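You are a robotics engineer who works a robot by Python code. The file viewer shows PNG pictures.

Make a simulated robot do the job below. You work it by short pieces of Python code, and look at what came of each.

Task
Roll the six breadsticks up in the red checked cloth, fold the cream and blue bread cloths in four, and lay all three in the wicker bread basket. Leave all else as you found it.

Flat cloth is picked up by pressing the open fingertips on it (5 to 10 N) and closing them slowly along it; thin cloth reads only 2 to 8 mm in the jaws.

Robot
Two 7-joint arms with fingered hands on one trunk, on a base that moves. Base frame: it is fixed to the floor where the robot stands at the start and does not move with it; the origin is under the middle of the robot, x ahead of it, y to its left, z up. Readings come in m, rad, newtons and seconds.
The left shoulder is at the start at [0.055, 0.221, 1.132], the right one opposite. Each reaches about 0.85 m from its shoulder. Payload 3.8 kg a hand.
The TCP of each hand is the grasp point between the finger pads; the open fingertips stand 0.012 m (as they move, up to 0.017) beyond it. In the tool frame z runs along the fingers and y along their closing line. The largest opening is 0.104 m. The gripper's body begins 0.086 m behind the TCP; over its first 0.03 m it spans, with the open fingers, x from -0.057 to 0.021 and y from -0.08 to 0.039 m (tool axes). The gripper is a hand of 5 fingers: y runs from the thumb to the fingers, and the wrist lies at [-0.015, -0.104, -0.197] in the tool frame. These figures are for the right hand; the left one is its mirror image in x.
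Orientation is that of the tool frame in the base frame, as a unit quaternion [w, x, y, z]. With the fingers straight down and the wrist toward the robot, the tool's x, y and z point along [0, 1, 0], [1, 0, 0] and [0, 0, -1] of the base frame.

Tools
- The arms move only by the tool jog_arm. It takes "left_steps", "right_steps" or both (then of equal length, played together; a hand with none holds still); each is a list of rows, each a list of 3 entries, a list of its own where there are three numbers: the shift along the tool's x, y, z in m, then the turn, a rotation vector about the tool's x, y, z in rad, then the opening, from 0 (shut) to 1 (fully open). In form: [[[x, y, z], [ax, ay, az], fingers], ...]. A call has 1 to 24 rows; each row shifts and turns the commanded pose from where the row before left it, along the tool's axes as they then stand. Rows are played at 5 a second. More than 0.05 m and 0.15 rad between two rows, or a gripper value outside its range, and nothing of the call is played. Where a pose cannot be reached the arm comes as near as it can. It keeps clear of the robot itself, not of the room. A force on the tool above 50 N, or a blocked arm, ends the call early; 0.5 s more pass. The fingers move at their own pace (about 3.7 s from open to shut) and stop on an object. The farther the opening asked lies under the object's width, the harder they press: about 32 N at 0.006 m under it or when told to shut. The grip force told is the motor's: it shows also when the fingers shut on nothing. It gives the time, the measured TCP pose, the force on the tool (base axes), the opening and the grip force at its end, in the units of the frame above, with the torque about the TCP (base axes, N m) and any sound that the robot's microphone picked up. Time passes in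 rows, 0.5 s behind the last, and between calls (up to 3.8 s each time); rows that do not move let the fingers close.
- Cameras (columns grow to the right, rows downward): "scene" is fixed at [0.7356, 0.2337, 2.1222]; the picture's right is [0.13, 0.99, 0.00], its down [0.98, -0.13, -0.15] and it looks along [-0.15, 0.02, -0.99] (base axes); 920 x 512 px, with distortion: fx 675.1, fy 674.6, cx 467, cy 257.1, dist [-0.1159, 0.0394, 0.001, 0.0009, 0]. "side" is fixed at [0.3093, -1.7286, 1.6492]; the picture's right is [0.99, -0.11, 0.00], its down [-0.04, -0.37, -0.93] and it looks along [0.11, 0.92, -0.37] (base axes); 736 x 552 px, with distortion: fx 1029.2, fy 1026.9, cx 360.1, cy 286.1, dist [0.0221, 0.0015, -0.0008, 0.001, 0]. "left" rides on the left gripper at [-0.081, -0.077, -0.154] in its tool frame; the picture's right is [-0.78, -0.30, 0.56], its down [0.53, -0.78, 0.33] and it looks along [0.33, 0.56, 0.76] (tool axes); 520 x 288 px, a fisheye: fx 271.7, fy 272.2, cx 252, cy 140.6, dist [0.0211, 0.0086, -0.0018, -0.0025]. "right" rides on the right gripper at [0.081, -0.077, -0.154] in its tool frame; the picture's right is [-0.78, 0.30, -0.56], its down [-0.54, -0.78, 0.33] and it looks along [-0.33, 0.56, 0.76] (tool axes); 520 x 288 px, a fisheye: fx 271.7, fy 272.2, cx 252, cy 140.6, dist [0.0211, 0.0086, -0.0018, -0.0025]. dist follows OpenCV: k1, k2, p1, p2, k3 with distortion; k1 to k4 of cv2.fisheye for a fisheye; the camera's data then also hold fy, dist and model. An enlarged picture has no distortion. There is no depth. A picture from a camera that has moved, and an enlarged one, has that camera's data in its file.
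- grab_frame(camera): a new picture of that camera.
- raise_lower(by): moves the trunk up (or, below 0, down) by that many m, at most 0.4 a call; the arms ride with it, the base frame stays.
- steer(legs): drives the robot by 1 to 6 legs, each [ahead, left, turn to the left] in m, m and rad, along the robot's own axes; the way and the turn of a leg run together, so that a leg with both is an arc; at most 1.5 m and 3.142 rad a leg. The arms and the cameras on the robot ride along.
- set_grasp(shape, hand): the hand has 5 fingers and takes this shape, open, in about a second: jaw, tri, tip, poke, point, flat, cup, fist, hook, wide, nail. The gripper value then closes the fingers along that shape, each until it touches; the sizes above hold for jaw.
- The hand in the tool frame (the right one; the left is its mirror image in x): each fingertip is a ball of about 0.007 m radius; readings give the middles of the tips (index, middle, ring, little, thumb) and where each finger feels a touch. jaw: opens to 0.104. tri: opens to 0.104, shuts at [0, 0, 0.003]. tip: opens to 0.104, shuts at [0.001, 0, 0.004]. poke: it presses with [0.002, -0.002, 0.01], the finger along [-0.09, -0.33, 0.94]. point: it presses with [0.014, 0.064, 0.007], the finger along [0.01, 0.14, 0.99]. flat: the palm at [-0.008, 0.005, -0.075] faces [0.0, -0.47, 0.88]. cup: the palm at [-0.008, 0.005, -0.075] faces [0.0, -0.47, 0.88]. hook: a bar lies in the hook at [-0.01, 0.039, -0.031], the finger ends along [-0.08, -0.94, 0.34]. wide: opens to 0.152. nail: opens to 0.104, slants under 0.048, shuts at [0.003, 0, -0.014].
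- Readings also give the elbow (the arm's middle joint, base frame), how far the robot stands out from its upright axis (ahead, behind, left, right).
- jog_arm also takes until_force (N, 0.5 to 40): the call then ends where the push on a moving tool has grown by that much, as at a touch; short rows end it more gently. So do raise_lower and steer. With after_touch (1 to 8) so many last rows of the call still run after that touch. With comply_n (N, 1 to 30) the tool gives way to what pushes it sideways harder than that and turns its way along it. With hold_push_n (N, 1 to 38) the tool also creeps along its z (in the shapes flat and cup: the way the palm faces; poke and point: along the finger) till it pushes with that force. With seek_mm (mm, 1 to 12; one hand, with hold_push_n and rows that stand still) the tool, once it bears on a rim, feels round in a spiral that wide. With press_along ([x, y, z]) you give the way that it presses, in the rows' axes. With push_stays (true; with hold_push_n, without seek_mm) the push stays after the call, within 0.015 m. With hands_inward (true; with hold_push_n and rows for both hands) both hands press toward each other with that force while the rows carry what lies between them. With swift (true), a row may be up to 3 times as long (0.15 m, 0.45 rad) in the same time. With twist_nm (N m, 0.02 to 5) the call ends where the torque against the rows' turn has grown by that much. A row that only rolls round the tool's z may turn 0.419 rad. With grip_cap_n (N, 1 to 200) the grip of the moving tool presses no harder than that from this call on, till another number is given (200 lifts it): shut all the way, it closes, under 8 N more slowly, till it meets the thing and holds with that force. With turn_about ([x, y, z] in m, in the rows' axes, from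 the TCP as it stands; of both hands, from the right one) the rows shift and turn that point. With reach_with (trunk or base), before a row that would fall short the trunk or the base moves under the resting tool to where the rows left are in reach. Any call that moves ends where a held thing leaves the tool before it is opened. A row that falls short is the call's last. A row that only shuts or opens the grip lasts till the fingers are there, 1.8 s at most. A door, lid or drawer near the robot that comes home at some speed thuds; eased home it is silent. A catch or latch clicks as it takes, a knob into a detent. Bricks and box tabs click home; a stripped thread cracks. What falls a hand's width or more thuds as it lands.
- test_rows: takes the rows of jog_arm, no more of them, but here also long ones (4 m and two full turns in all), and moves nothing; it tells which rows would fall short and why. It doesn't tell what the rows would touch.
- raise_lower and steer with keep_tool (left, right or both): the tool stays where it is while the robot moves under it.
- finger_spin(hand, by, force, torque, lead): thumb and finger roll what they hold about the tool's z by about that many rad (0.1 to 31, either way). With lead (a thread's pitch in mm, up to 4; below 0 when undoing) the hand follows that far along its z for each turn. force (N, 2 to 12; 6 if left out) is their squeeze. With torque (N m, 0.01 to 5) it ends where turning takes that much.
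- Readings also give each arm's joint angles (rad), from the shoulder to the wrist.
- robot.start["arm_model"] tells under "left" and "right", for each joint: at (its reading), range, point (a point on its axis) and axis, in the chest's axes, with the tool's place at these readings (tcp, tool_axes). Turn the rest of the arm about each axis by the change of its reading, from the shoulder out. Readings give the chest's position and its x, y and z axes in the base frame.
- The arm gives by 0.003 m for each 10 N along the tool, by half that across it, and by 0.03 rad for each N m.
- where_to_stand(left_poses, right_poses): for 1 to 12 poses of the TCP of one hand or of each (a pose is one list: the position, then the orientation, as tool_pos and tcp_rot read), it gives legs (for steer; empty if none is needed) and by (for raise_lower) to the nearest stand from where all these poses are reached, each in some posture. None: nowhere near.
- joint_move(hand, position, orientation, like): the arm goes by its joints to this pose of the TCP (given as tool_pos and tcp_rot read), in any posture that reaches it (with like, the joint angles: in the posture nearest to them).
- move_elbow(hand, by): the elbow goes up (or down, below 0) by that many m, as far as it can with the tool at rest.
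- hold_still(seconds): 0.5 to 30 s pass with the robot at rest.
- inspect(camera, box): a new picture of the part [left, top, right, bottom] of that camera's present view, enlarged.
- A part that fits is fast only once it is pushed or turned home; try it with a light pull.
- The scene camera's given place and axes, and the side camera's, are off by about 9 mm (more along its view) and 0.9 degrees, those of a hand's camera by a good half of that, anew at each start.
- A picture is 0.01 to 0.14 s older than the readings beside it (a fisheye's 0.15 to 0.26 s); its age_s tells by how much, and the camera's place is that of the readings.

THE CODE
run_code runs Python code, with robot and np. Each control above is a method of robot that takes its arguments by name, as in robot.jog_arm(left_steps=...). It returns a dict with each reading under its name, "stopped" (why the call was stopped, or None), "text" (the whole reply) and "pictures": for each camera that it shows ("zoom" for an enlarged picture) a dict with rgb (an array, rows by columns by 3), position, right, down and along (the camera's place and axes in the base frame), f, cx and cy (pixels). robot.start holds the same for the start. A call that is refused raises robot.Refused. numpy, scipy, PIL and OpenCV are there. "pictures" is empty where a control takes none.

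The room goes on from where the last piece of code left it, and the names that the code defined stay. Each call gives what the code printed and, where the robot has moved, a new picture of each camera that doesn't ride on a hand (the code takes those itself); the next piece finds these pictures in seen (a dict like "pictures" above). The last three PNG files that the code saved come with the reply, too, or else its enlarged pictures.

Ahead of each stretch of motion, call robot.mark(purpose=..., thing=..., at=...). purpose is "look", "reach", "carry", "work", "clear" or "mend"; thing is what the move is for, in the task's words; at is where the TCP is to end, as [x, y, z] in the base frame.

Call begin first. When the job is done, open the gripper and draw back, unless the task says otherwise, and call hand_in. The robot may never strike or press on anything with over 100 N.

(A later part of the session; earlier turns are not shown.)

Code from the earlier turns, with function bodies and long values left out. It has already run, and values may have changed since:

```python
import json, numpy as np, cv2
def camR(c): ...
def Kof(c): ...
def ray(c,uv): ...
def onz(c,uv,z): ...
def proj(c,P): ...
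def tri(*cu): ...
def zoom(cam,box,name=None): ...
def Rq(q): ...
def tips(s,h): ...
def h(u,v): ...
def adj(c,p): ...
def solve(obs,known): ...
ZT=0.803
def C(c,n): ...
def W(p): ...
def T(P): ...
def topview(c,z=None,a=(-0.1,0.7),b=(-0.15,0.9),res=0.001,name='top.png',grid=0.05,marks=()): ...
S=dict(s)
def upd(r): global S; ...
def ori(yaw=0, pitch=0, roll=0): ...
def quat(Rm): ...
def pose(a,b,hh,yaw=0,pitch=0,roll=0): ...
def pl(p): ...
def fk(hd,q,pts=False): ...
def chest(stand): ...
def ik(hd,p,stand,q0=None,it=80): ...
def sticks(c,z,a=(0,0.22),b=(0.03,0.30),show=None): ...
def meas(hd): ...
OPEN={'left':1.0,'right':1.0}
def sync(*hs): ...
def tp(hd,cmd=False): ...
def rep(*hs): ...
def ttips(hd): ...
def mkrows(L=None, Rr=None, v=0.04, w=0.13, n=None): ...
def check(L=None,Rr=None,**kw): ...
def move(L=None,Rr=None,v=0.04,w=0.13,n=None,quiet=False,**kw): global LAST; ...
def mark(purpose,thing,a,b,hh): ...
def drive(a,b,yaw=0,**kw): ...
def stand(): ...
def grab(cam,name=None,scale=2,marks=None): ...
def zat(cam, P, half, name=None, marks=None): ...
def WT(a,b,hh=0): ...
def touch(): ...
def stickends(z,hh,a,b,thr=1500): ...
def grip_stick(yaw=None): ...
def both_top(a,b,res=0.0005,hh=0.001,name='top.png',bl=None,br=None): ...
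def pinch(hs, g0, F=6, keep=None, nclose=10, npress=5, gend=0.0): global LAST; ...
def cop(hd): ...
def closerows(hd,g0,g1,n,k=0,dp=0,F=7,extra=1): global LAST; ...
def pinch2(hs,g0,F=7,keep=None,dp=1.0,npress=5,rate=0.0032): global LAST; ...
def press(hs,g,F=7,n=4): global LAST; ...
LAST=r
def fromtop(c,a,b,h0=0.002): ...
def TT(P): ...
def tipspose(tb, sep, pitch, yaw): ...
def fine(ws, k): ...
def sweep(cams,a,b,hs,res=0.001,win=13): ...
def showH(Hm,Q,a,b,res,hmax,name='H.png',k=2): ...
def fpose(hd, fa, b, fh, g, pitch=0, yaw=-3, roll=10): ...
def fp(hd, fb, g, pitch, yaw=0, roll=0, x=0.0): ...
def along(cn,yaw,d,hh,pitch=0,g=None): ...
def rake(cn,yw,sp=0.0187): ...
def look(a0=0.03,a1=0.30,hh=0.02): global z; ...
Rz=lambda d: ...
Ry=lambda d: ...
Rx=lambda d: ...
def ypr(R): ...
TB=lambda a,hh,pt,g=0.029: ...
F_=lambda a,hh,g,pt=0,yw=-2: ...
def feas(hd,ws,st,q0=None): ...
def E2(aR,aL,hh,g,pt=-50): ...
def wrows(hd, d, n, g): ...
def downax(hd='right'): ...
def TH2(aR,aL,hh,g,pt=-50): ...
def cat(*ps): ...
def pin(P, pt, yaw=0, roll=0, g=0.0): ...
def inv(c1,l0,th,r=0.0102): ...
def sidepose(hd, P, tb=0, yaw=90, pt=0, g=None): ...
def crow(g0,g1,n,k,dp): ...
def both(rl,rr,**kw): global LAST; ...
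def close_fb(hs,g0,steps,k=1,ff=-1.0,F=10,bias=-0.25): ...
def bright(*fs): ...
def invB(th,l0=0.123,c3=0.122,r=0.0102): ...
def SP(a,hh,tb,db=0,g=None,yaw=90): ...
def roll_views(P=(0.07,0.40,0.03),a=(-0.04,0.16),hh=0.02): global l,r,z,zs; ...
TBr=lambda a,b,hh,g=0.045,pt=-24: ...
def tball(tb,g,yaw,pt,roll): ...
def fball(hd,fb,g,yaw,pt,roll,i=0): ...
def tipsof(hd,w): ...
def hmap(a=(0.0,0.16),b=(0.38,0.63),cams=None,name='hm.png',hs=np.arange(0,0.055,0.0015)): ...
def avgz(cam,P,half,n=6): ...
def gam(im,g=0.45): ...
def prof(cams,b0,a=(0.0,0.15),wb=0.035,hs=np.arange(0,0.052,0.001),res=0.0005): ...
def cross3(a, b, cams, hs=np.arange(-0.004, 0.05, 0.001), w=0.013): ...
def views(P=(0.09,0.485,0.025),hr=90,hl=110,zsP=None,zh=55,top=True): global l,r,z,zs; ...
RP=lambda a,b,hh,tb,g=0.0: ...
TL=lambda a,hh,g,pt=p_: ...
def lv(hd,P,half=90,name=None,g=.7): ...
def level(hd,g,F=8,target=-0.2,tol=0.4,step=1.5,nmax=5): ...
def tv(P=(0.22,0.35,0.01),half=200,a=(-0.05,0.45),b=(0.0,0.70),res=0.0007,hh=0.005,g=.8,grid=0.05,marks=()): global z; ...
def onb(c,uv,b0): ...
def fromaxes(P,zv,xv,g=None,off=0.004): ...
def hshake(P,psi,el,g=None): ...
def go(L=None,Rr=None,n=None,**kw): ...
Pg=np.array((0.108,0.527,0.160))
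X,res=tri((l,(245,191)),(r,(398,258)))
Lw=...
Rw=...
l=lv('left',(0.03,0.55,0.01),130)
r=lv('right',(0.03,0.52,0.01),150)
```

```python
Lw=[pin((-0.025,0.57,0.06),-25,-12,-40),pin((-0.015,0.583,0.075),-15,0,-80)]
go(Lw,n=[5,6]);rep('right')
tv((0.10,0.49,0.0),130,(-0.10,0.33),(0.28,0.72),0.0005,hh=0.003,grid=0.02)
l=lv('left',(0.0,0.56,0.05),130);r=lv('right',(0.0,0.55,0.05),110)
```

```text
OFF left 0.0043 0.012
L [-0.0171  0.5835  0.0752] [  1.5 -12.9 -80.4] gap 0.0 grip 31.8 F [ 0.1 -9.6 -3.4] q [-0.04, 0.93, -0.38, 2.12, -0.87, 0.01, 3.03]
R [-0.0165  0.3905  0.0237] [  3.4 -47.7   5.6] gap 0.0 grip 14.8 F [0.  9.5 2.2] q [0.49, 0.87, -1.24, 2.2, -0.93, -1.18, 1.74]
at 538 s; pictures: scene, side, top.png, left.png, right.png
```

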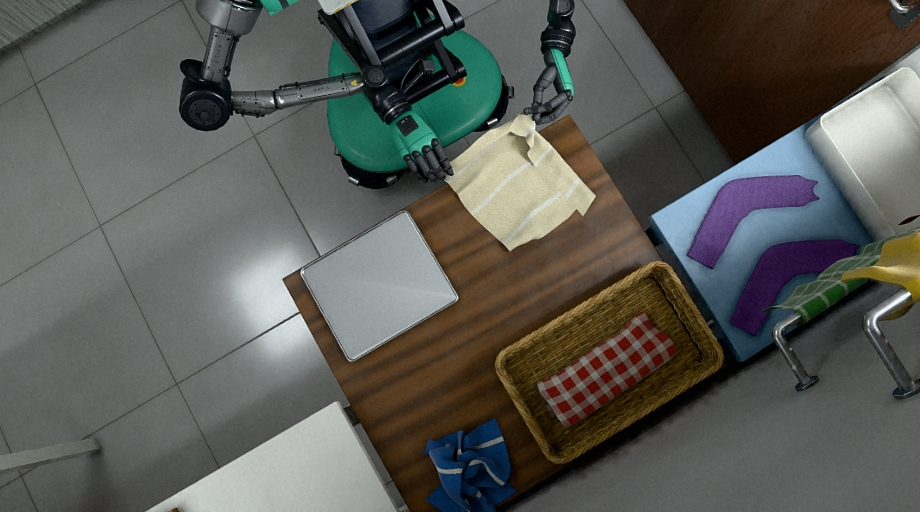

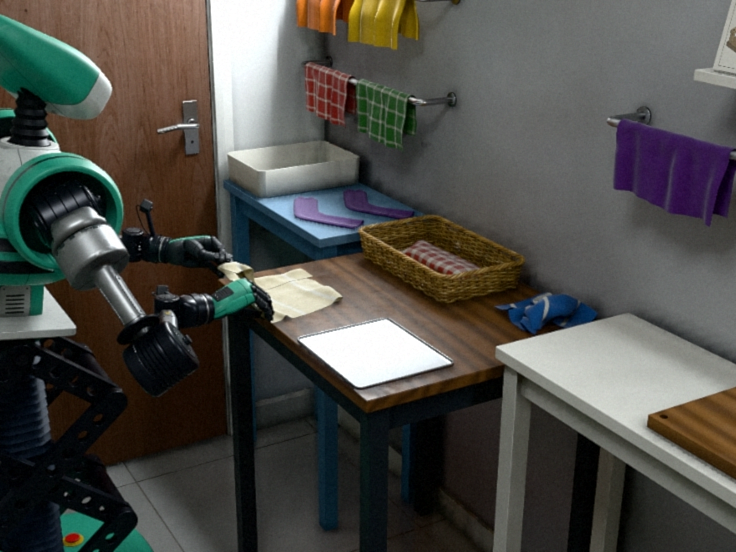

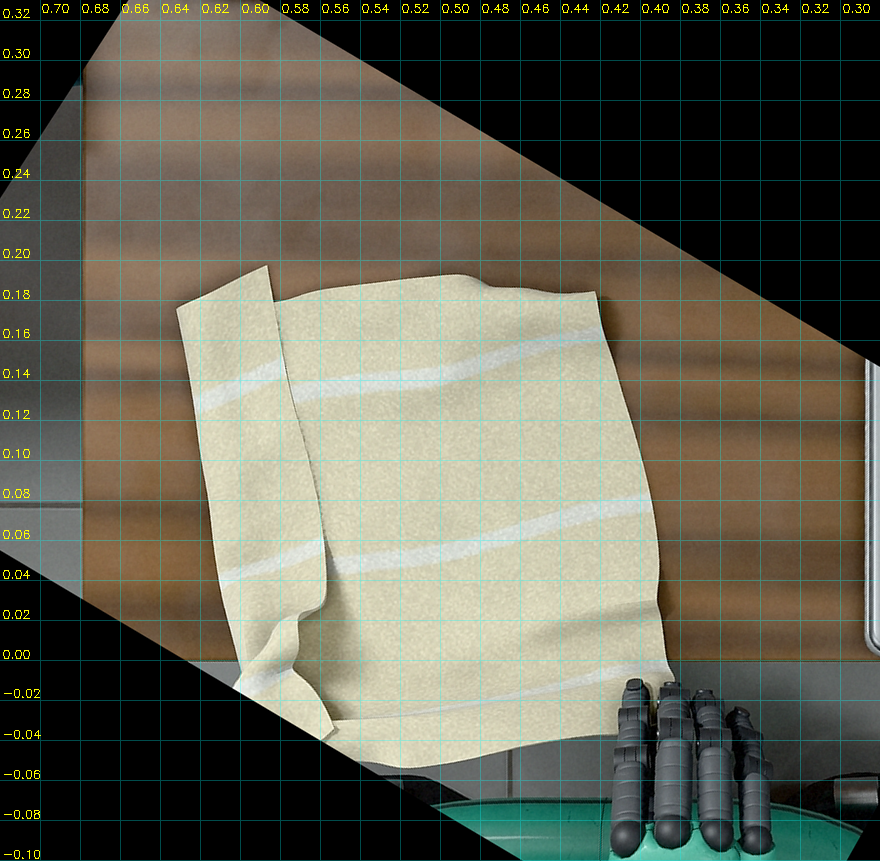

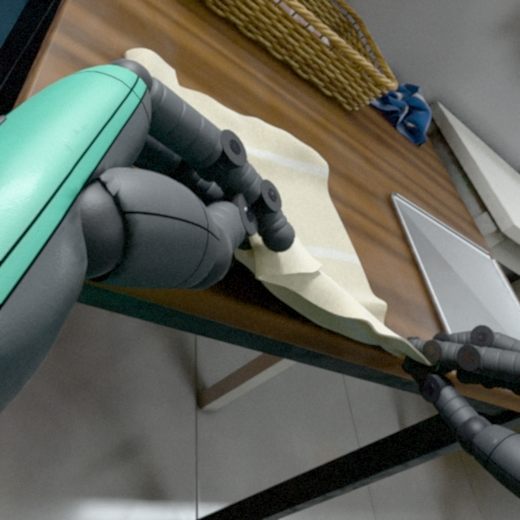

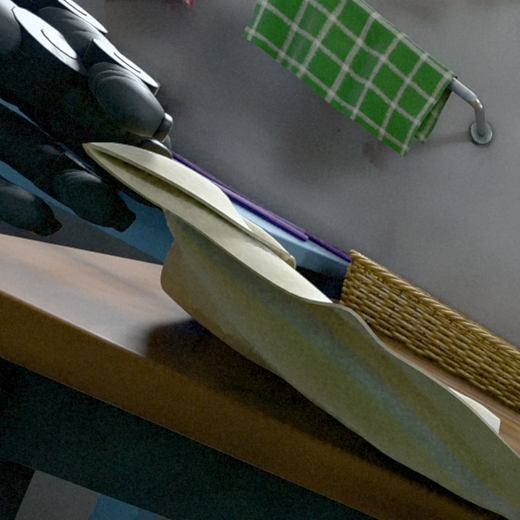

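```python
mark('clear','cream bread cloth',0.0,0.64,0.09)
Lw=[pin((-0.002,0.572,0.065),-15,0,-76),pin((0.012,0.574,0.058),-15,0,-72)]
Rw=[pin((-0.010,0.386,0.018),-48,3,5),pin((-0.008,0.384,0.016),-48,2,3)]
go(Lw,Rw,n=[3,2])
Lw=[pin((0.012,0.578,0.06),-15,0,-72,0.03),pin((0.012,0.615,0.075),-15,0,-60,0.03),(0.02,0.63,0.085,0,-15,-20,0.03)]
go(Lw,n=[5,3,6]);sync('left')
tv((0.10,0.49,0.0),130,(-0.10,0.33),(0.28,0.72),0.0005,hh=0.003,grid=0.02)
l=lv('left',(0.05,0.57,0.01),130);r=lv('right',(0.05,0.57,0.01),110)
```

```text
OFF right 0.0041 0.01
L [0.0112 0.579  0.0597] [  0.5 -14.7 -72.1] gap 0.0 grip 32.1 F [-0.9 -6.6 -2. ] q [0.28, 1.06, -0.7, 2.06, -0.63, -0.14, 2.82]
R [-0.0117  0.3874  0.0209] [  2.4 -48.    3.4] gap 0.0 grip 15.1 F [1.1 6.6 1. ] q [0.5, 0.85, -1.24, 2.18, -0.94, -1.19, 1.7]
OFF left 0.0045 0.009
L [0.0206 0.6341 0.0868] [  0.2 -15.3 -19.7] gap 0.0294 grip 0.1 F [-0.5  0.4  0.1] q [1.08, 1.24, -1.23, 2.3, 0.42, -0.91, 1.54]
at 543 s; pictures: scene, side, top.png, left.png, right.png
```

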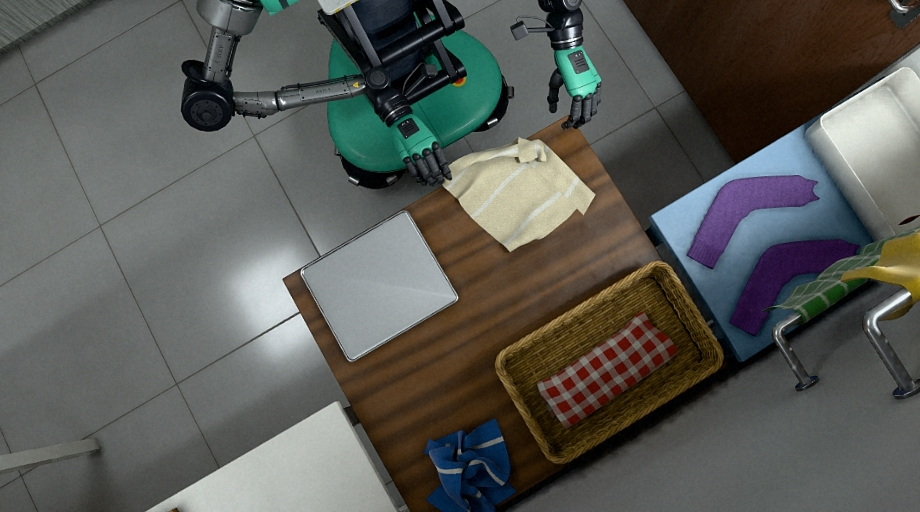

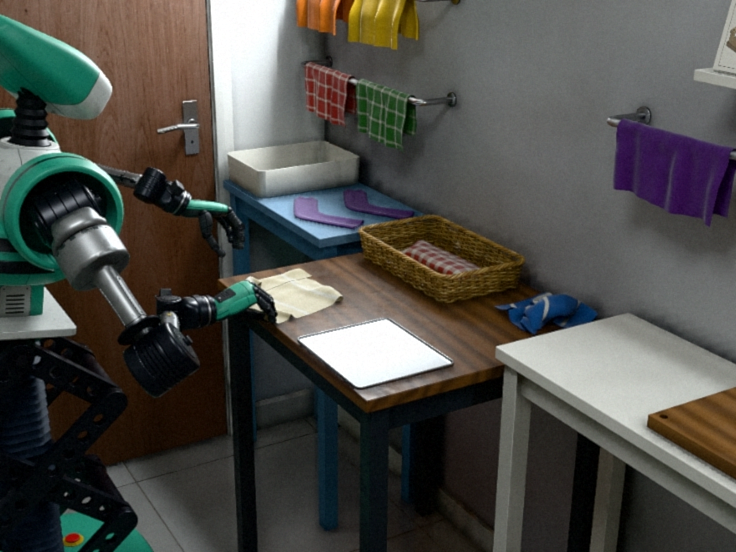

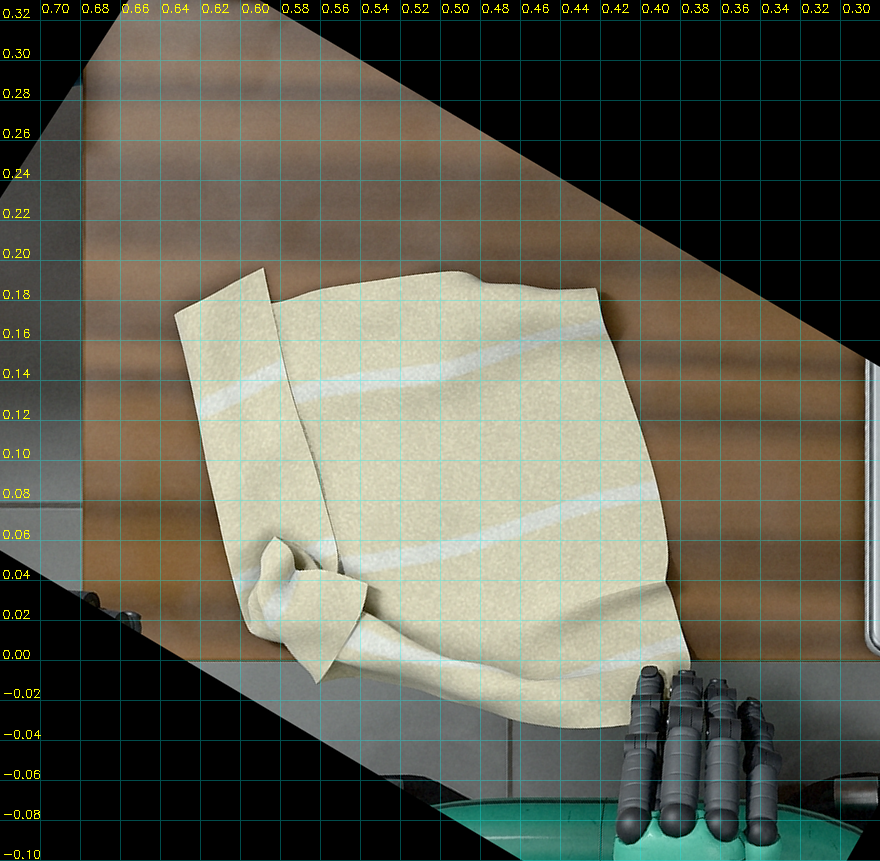

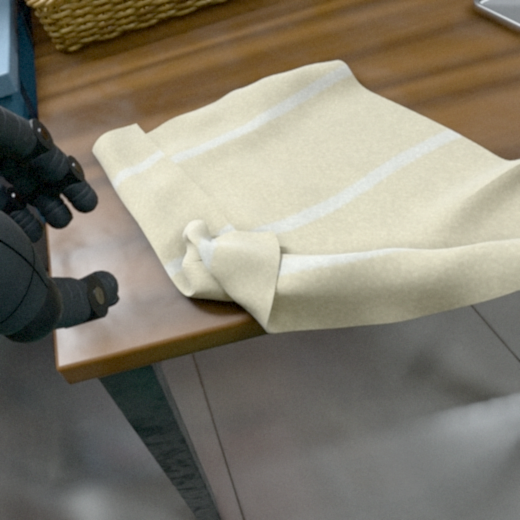

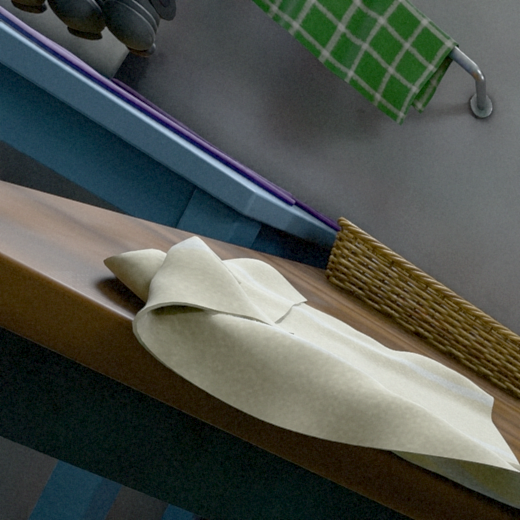

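```python
mark('mend','turned-over side of the cream bread cloth',0.095,0.655,0.015)
Lw=[fball('left',(0.08,0.58,0.075),0.02,0,0,-5,1),fball('left',(0.11,0.538,0.035),0.02,0,10,2,1),fball('left',(0.11,0.538,0.012),0.02,0,10,2,1)]
go(Lw,n=[3,4,2],quiet=True)
both(wrows('left',(0,0,0),3,0.02),None,hold_push_n=5,press_along=downax('left'));print(ttips('left'))
def slide(dl,dr,n,**kw):
    # plain table-parallel shift of the commanded poses
    global LAST
    rl=wrows('left',dl,n,OPEN['left']*0.104) if dl is not None else None
    rr=wrows('right',dr,n,OPEN['right']*0.104) if dr is not None else None
    t=robot.test_rows(**{k:v for k,v in (('left_steps',rl),('right_steps',rr)) if v})['text']
    if 'every row is in reach' not in t: raise RuntimeError(t.split('fingertips at')[0])
    return both(rl,rr,**kw)
slide((0,0.125,0),(0.004,0.125,0),8)
tv((0.10,0.6,0.0),130,(-0.10,0.33),(0.40,0.80),0.0005,hh=0.003,grid=0.02)
l=lv('left',(0.08,0.68,0.0),130)
```

```text
L [0.0956 0.5274 0.0168] [0.2 9.6 2.1] gap 0.02 grip 0.0 F [1.4 0.  4.8] q [1.34, 0.44, -1.36, 1.51, 0.79, -1.38, 1.06]
[]
[array([-0.0033,  0.0075, -0.0014])]
[[0.1109 0.5214 0.0098]
 [0.1116 0.5387 0.0099]
 [0.1126 0.5558 0.0148]
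 [0.116  0.5703 0.0278]
 [0.0777 0.5273 0.0163]]
L [0.0941 0.651  0.0176] [0.  9.6 2. ] gap 0.0213 grip 0.1 F [ 0.8 -0.6  4.9] q [1.3, 0.77, -1.3, 1.65, 0.88, -1.27, 0.9]
R [-0.0065  0.5097  0.019 ] [  2.2 -48.    3. ] gap 0.0 grip 14.7 F [ 0.1 -0.5 -0.2] q [0.54, 0.42, -1.3, 1.95, -0.98, -1.29, 1.52]
[]
[array([ 0.0019,  0.0008, -0.0001]), array([0.0468, 0.0573, 0.0673])]
at 549 s; pictures: scene, side, top.png, left.png
```

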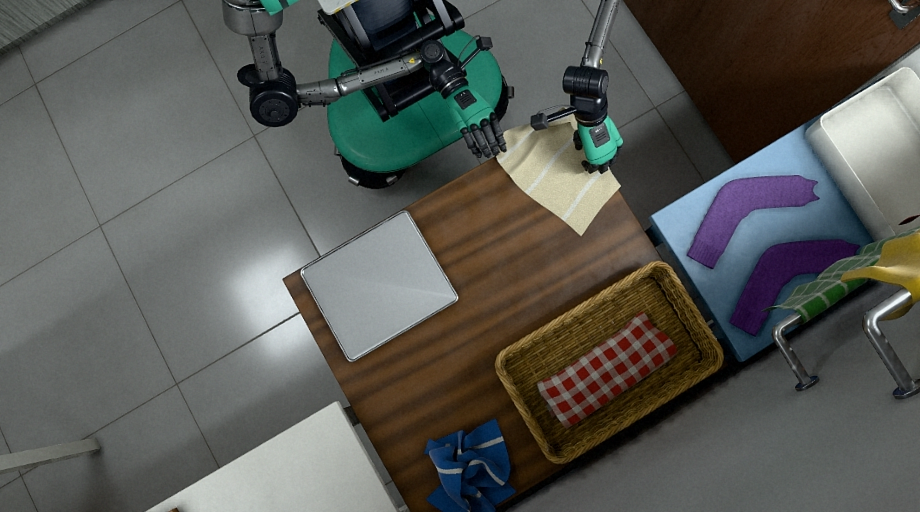

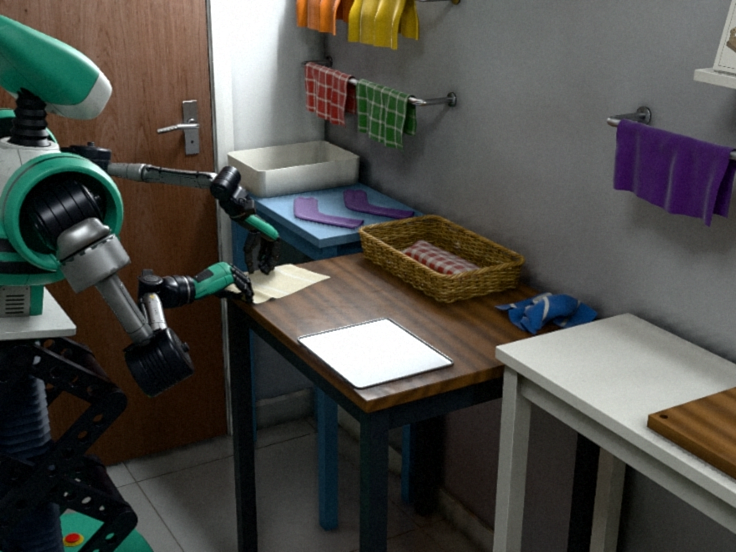

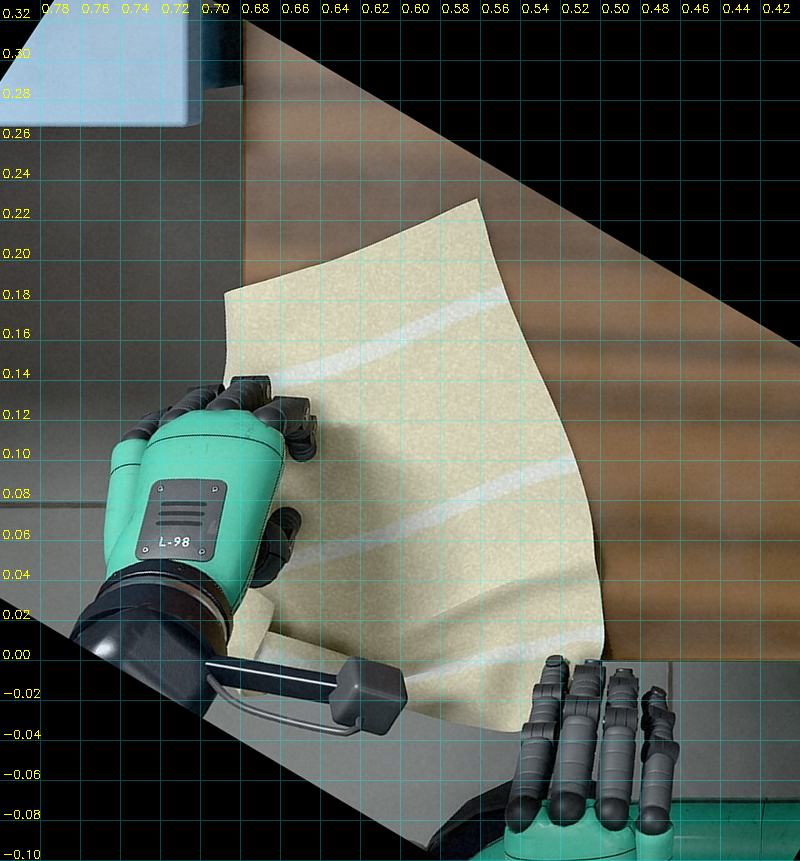

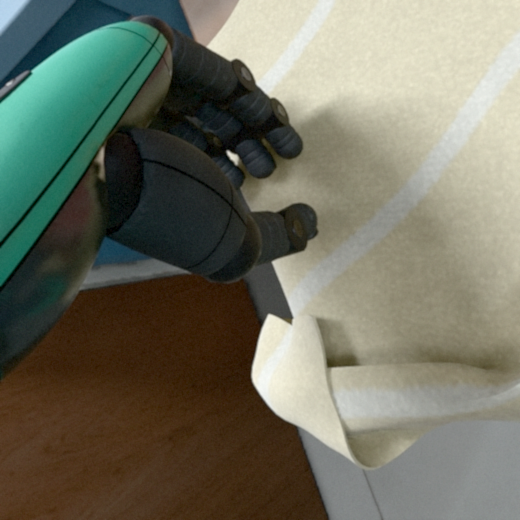

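```python
slide((-0.045,0.005,0),(-0.035,0.003,-0.004),4)
tv((0.06,0.6,0.0),130,(-0.14,0.29),(0.40,0.80),0.0005,hh=0.003,grid=0.02)
l=lv('left',(0.0,0.68,-0.02),130);r=lv('right',(0.0,0.66,-0.03),110)
```

```text
L [0.0492 0.6576 0.0168] [0.2 9.7 2.2] gap 0.0208 grip 0.1 F [1.1 0.2 2.6] q [1.25, 0.89, -1.3, 1.86, 0.85, -1.31, 0.99]
R [-0.0418  0.5127  0.0148] [  2.2 -48.    3. ] gap 0.0 grip 14.7 F [ 0.1 -0.4 -0.4] q [0.5, 0.43, -1.36, 2.0, -1.04, -1.36, 1.52]
[]
[array([-0.005 ,  0.002 , -0.0005]), array([0.0479, 0.0871, 0.1006])]
at 553 s; pictures: scene, side, top.png, left.png, right.png
```

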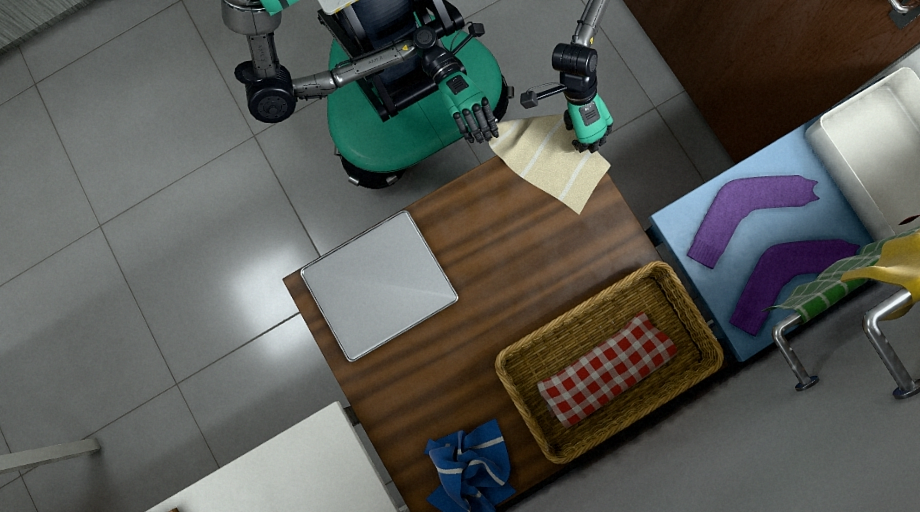

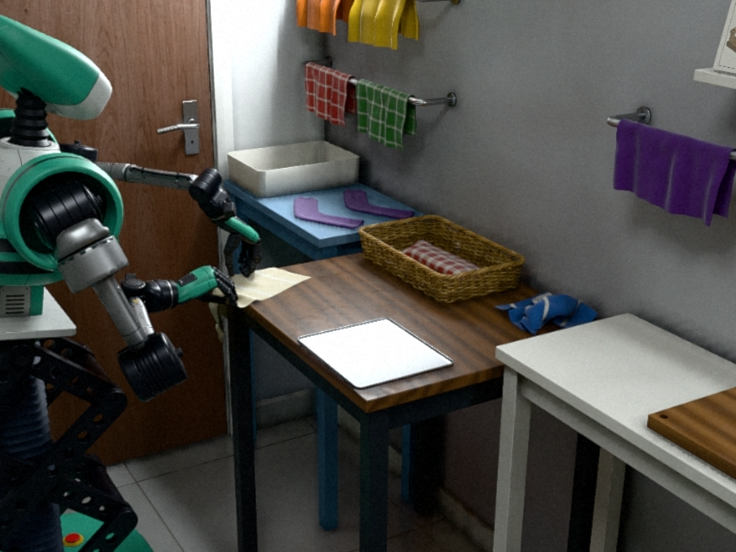

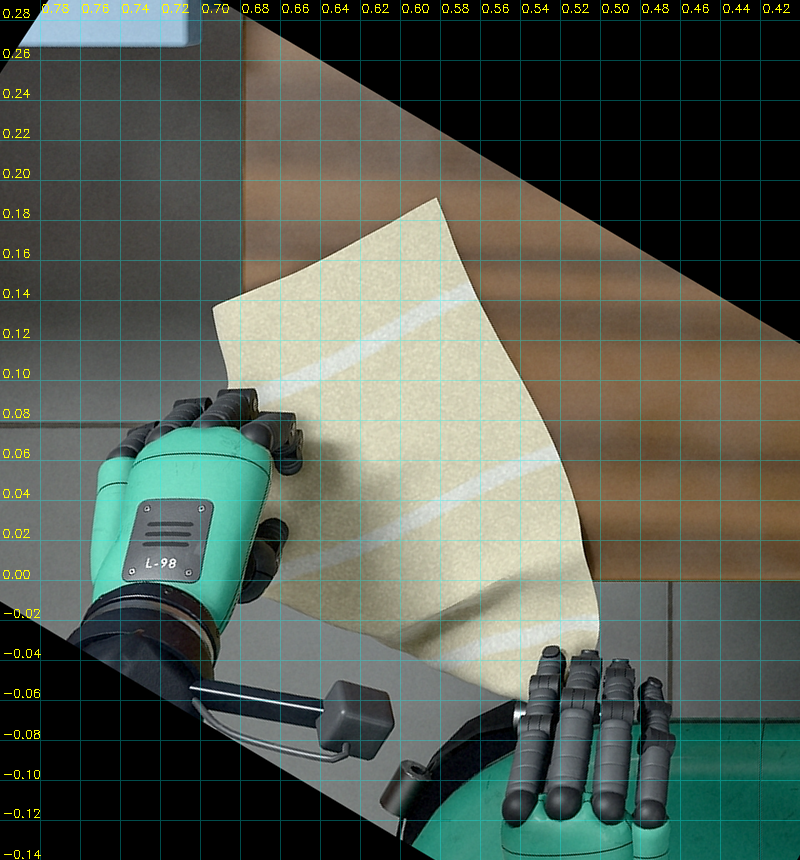

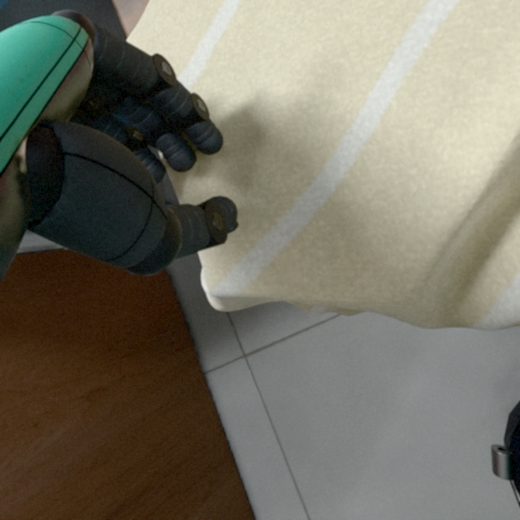

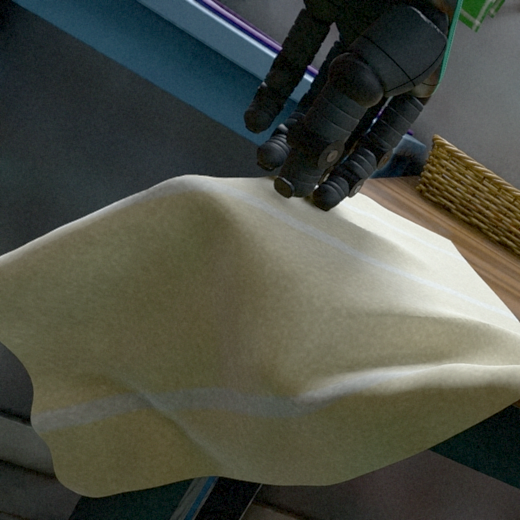

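```python
mark('work','cream bread cloth',-0.012,0.38,0.016)
hL=tp('left')[2]-0.0008
def Lf(a,b,yaw): 
    w=list(fball('left',(a,b,0.01),0.0208,yaw,9.7,2.2,1));w[2]=hL;return tuple(w[:6])
Lw=[Lf(0.115,0.60,-8),Lf(0.158,0.535,-17),Lf(0.166,0.492,-23)]
Rw=[pin((-0.018,0.462,0.014),-48,2,3),pin((-0.004,0.413,0.016),-48,1,2),pin((-0.009,0.382,0.014),-48,0,0)]
go(Lw,Rw,n=[4,4,3]);print(ttips('left')[:2])
tv((0.10,0.49,0.0),130,(-0.10,0.33),(0.28,0.72),0.0005,hh=0.003,grid=0.02)
l=lv('left',(0.05,0.57,0.01),170);r=lv('right',(0.0,0.57,0.0),110)
```

```text
L [0.147  0.4876 0.0179] [-22.6   9.5   1.9] gap 0.0192 grip 0.0 F [-0.   1.5  7.2] q [1.38, 0.26, -1.32, 1.16, 0.96, -1.16, 0.5]
R [-0.0119  0.3814  0.0169] [ -0.1 -47.9   0.4] gap 0.0 grip 14.9 F [ 0.1 -0.4 -0.6] q [0.5, 0.83, -1.24, 2.17, -0.94, -1.24, 1.65]
[[0.1592 0.4767 0.0094]
 [0.1656 0.492  0.0116]]
at 556 s; pictures: scene, side, top.png, left.png, right.png
```

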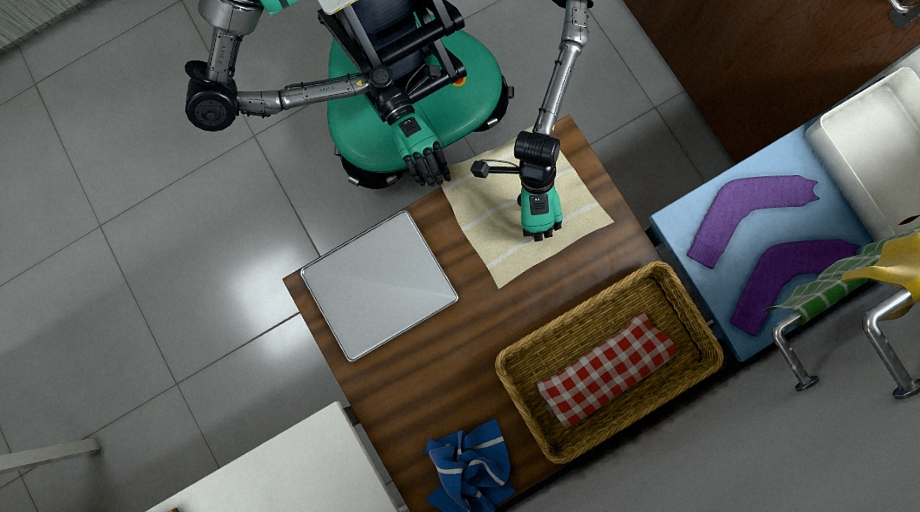

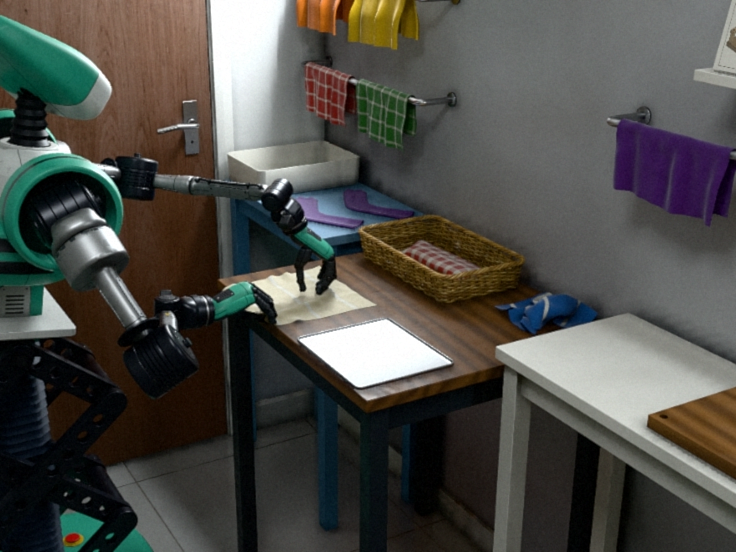

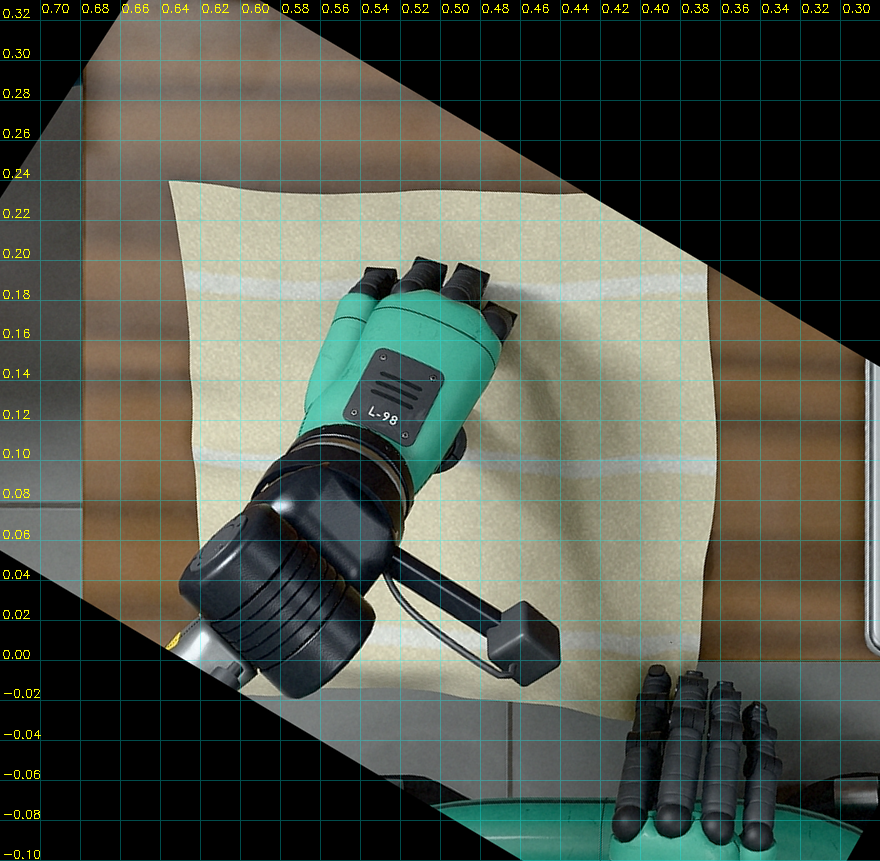

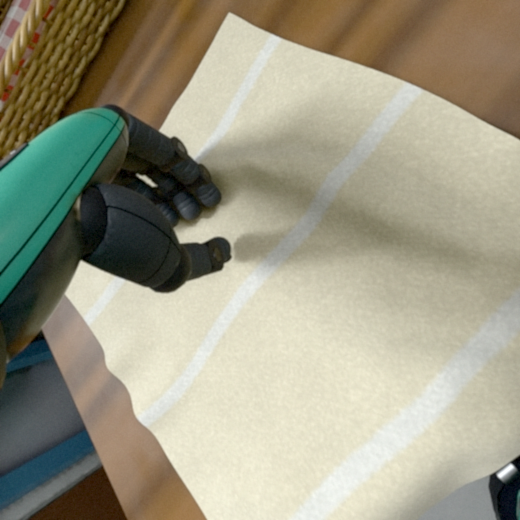

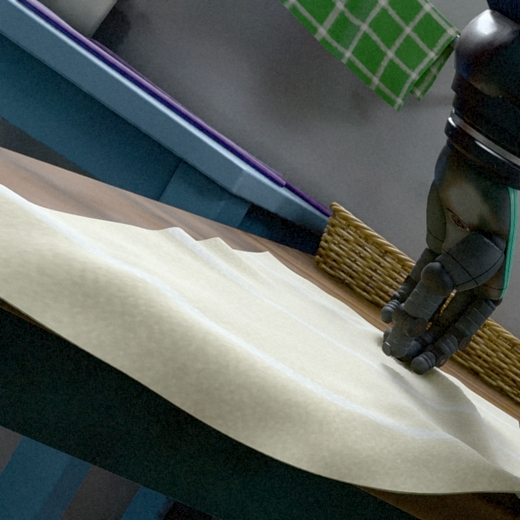

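```python
slide((0.010,0,0),(0.004,0,0),2)
mark('reach','near left corner of the cream bread cloth',-0.005,0.603,0.012)
TL=lambda a,hh,g,b=0.602,pt=-50:tipspose((a,b,hh),g+0.014,pt,0)
Lw=[(0.15,0.492,0.045,-20,3,0,0.03),(0.06,0.57,0.06,-6,-28,0,0.048),TL(-0.042,0.0,0.048),TL(-0.036,-0.033,0.048),TL(-0.0085,-0.034,0.048)]
go(Lw,n=[2,5,4,2,2]);print(ttips('left'))
l=lv('left',(0.0,0.60,-0.005),90);r=lv('right',(0.0,0.60,-0.005),70)
```

```text
L [0.1558 0.4869 0.0174] [-22.8   9.7   1.8] gap 0.0205 grip 0.2 F [-1.5 -0.   5.5] q [1.39, 0.23, -1.32, 1.09, 0.97, -1.15, 0.46]
R [-0.0078  0.381   0.0169] [ -0.1 -47.9   0.4] gap 0.0 grip 15.5 F [ 0.2 -0.3 -0.3] q [0.5, 0.83, -1.24, 2.16, -0.93, -1.24, 1.65]
[]
[array([-0.0073,  0.0053, -0.0011]), array([0.0319, 0.0526, 0.0585])]
L [ 0.0098  0.6035 -0.011 ] [ -0.3 -49.7   0.2] gap 0.0473 grip 0.0 F [ 0.2  0.8 -0.6] q [0.78, 0.88, -1.55, 2.05, -0.92, -1.3, 1.88]
[[ 0.033   0.5973  0.0094]
 [ 0.0327  0.6139  0.0102]
 [ 0.0316  0.6309  0.0133]
 [ 0.0227  0.6461  0.0221]
 [-0.0085  0.6048 -0.037 ]]
at 561 s; pictures: scene, side, left.png, right.png
```

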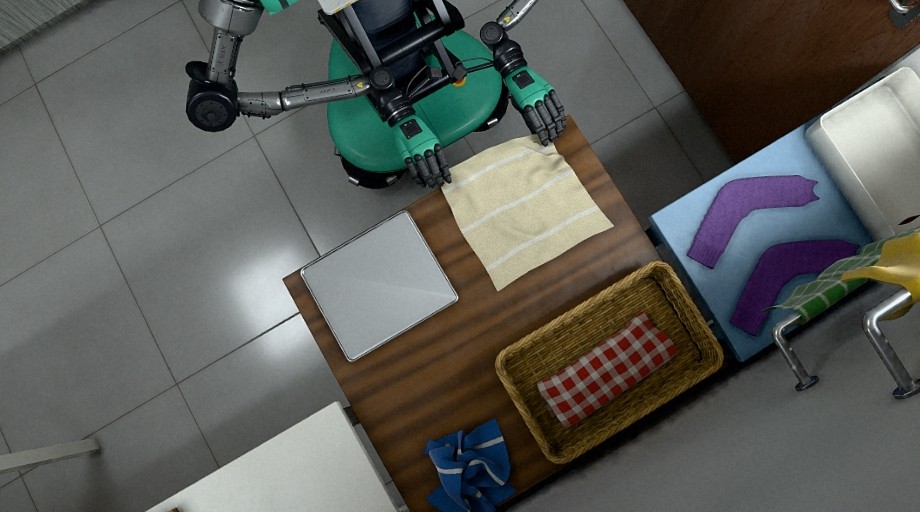

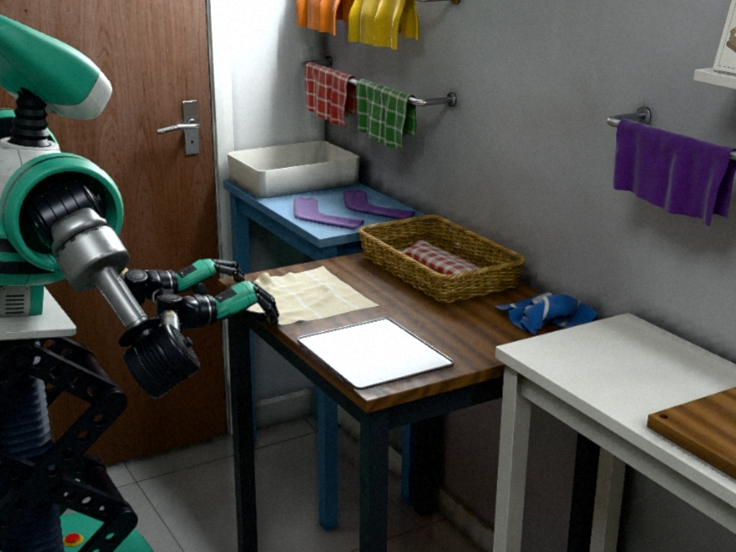

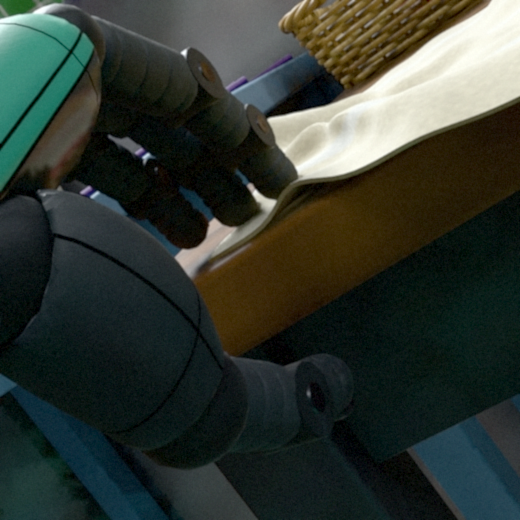

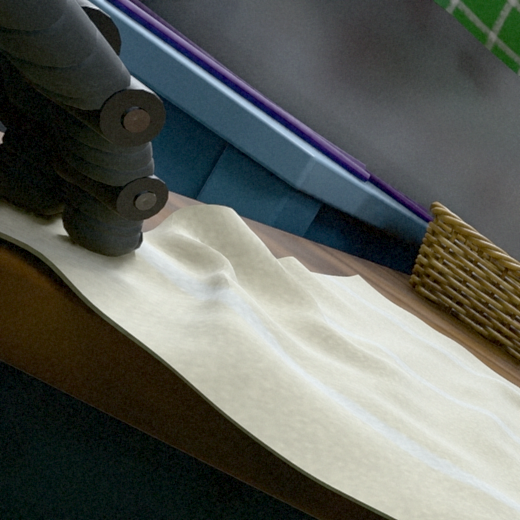

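```python
both(wrows('left',(0,0,0),2,0.048)+wrows('left',(-0.026,0,0),5,0.048),None,hold_push_n=3.5,press_along=downax('left'));print(ttips('left'))
l=lv('left',(0.0,0.60,-0.005),90);r=lv('right',(0.0,0.60,-0.005),70)
```

```text
L [-0.0155  0.6029 -0.0129] [ -0.3 -50.1   0.3] gap 0.0484 grip 0.0 F [1.5 0.8 4.1] q [0.73, 0.9, -1.57, 2.09, -0.98, -1.35, 1.88]
[]
[array([-0.0258,  0.0356,  0.0424])]
[[ 0.0083  0.5961  0.0094]
 [ 0.0078  0.6134  0.009 ]
 [ 0.0061  0.6303  0.0116]
 [-0.0028  0.6455  0.0203]
 [-0.0336  0.6043 -0.0391]]
at 562 s; pictures: scene, side, left.png, right.png
```

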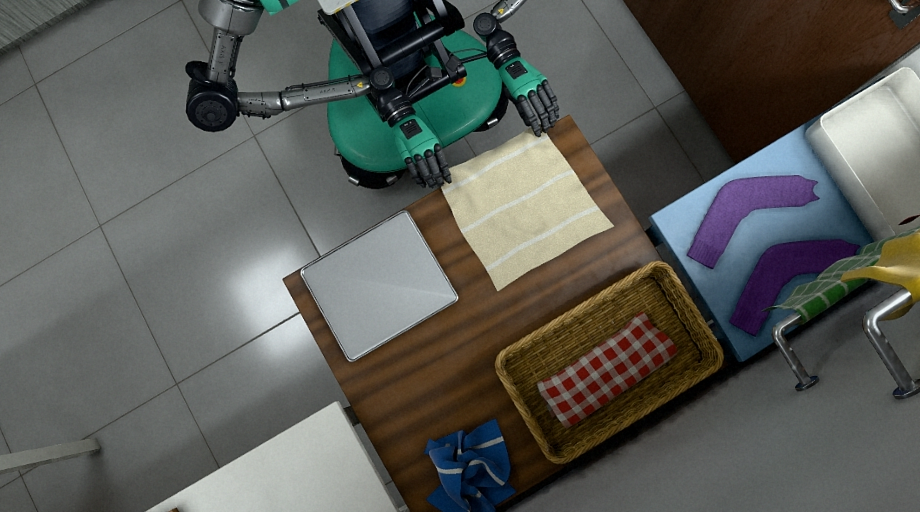

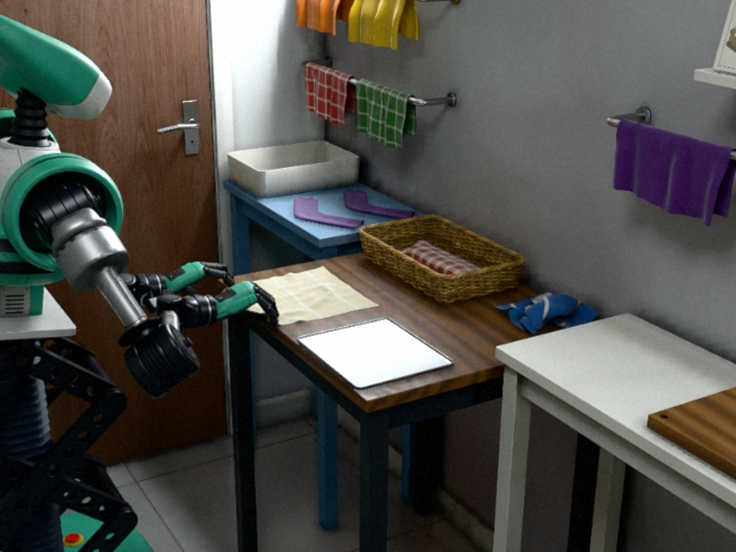

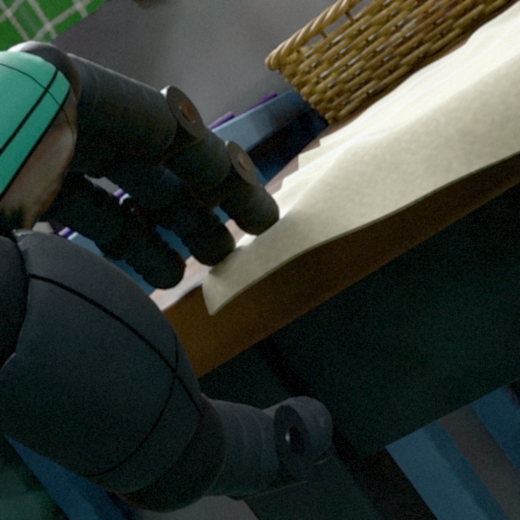

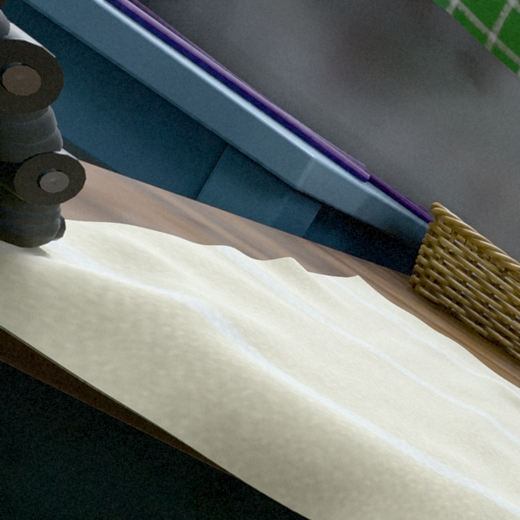

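```python
def egway(b,hF=0.017,a0=-0.0085,g0=0.048,pt=-50):
    sn=np.sin(np.radians(-pt))
    gs=[g for g in np.arange(g0-0.0053,0.003,-0.0053)]+[0.0]
    return [tipspose((a0,b,hF-(g+0.014)*sn),g+0.014,pt,0) for g in gs]
p=tp('left')
go([(p[0],0.601,p[2]+0.013,0,-50,0,0.048),TL(-0.009,-0.026,0.048,0.598)],n=[2,3],quiet=True);sync('left');print(ttips('left')[[0,1,4]])
ws=egway(0.598,0.018);go(ws+[ws[-1]],n=[1]*len(ws)+[2],grip_cap_n=15);print(S['left_fingertips'])
l=lv('left',(0.0,0.60,0.005),80)
tv((0.10,0.49,0.0),130,(-0.10,0.33),(0.28,0.72),0.0005,hh=0.003,grid=0.02)
```

```text
[[ 0.0317  0.5918  0.0184]
 [ 0.0308  0.6103  0.0193]
 [-0.0098  0.5999 -0.0289]]
L [-0.006   0.598   0.0147] [  0.2 -49.6  -0.2] gap 0.0 grip 6.3 F [ 0.2  0.8 -0.3] q [0.75, 0.91, -1.51, 2.15, -0.91, -1.34, 1.8]
[[-0.0065, 0.0021, 0.0038], [0.0115, 0.0031, 0.0047], [0.0283, -0.0007, -0.0003], [0.0425, 0.0026, -0.0131], [-0.0004, -0.0088, 0.0054]]
at 566 s; pictures: scene, side, left.png, top.png
```

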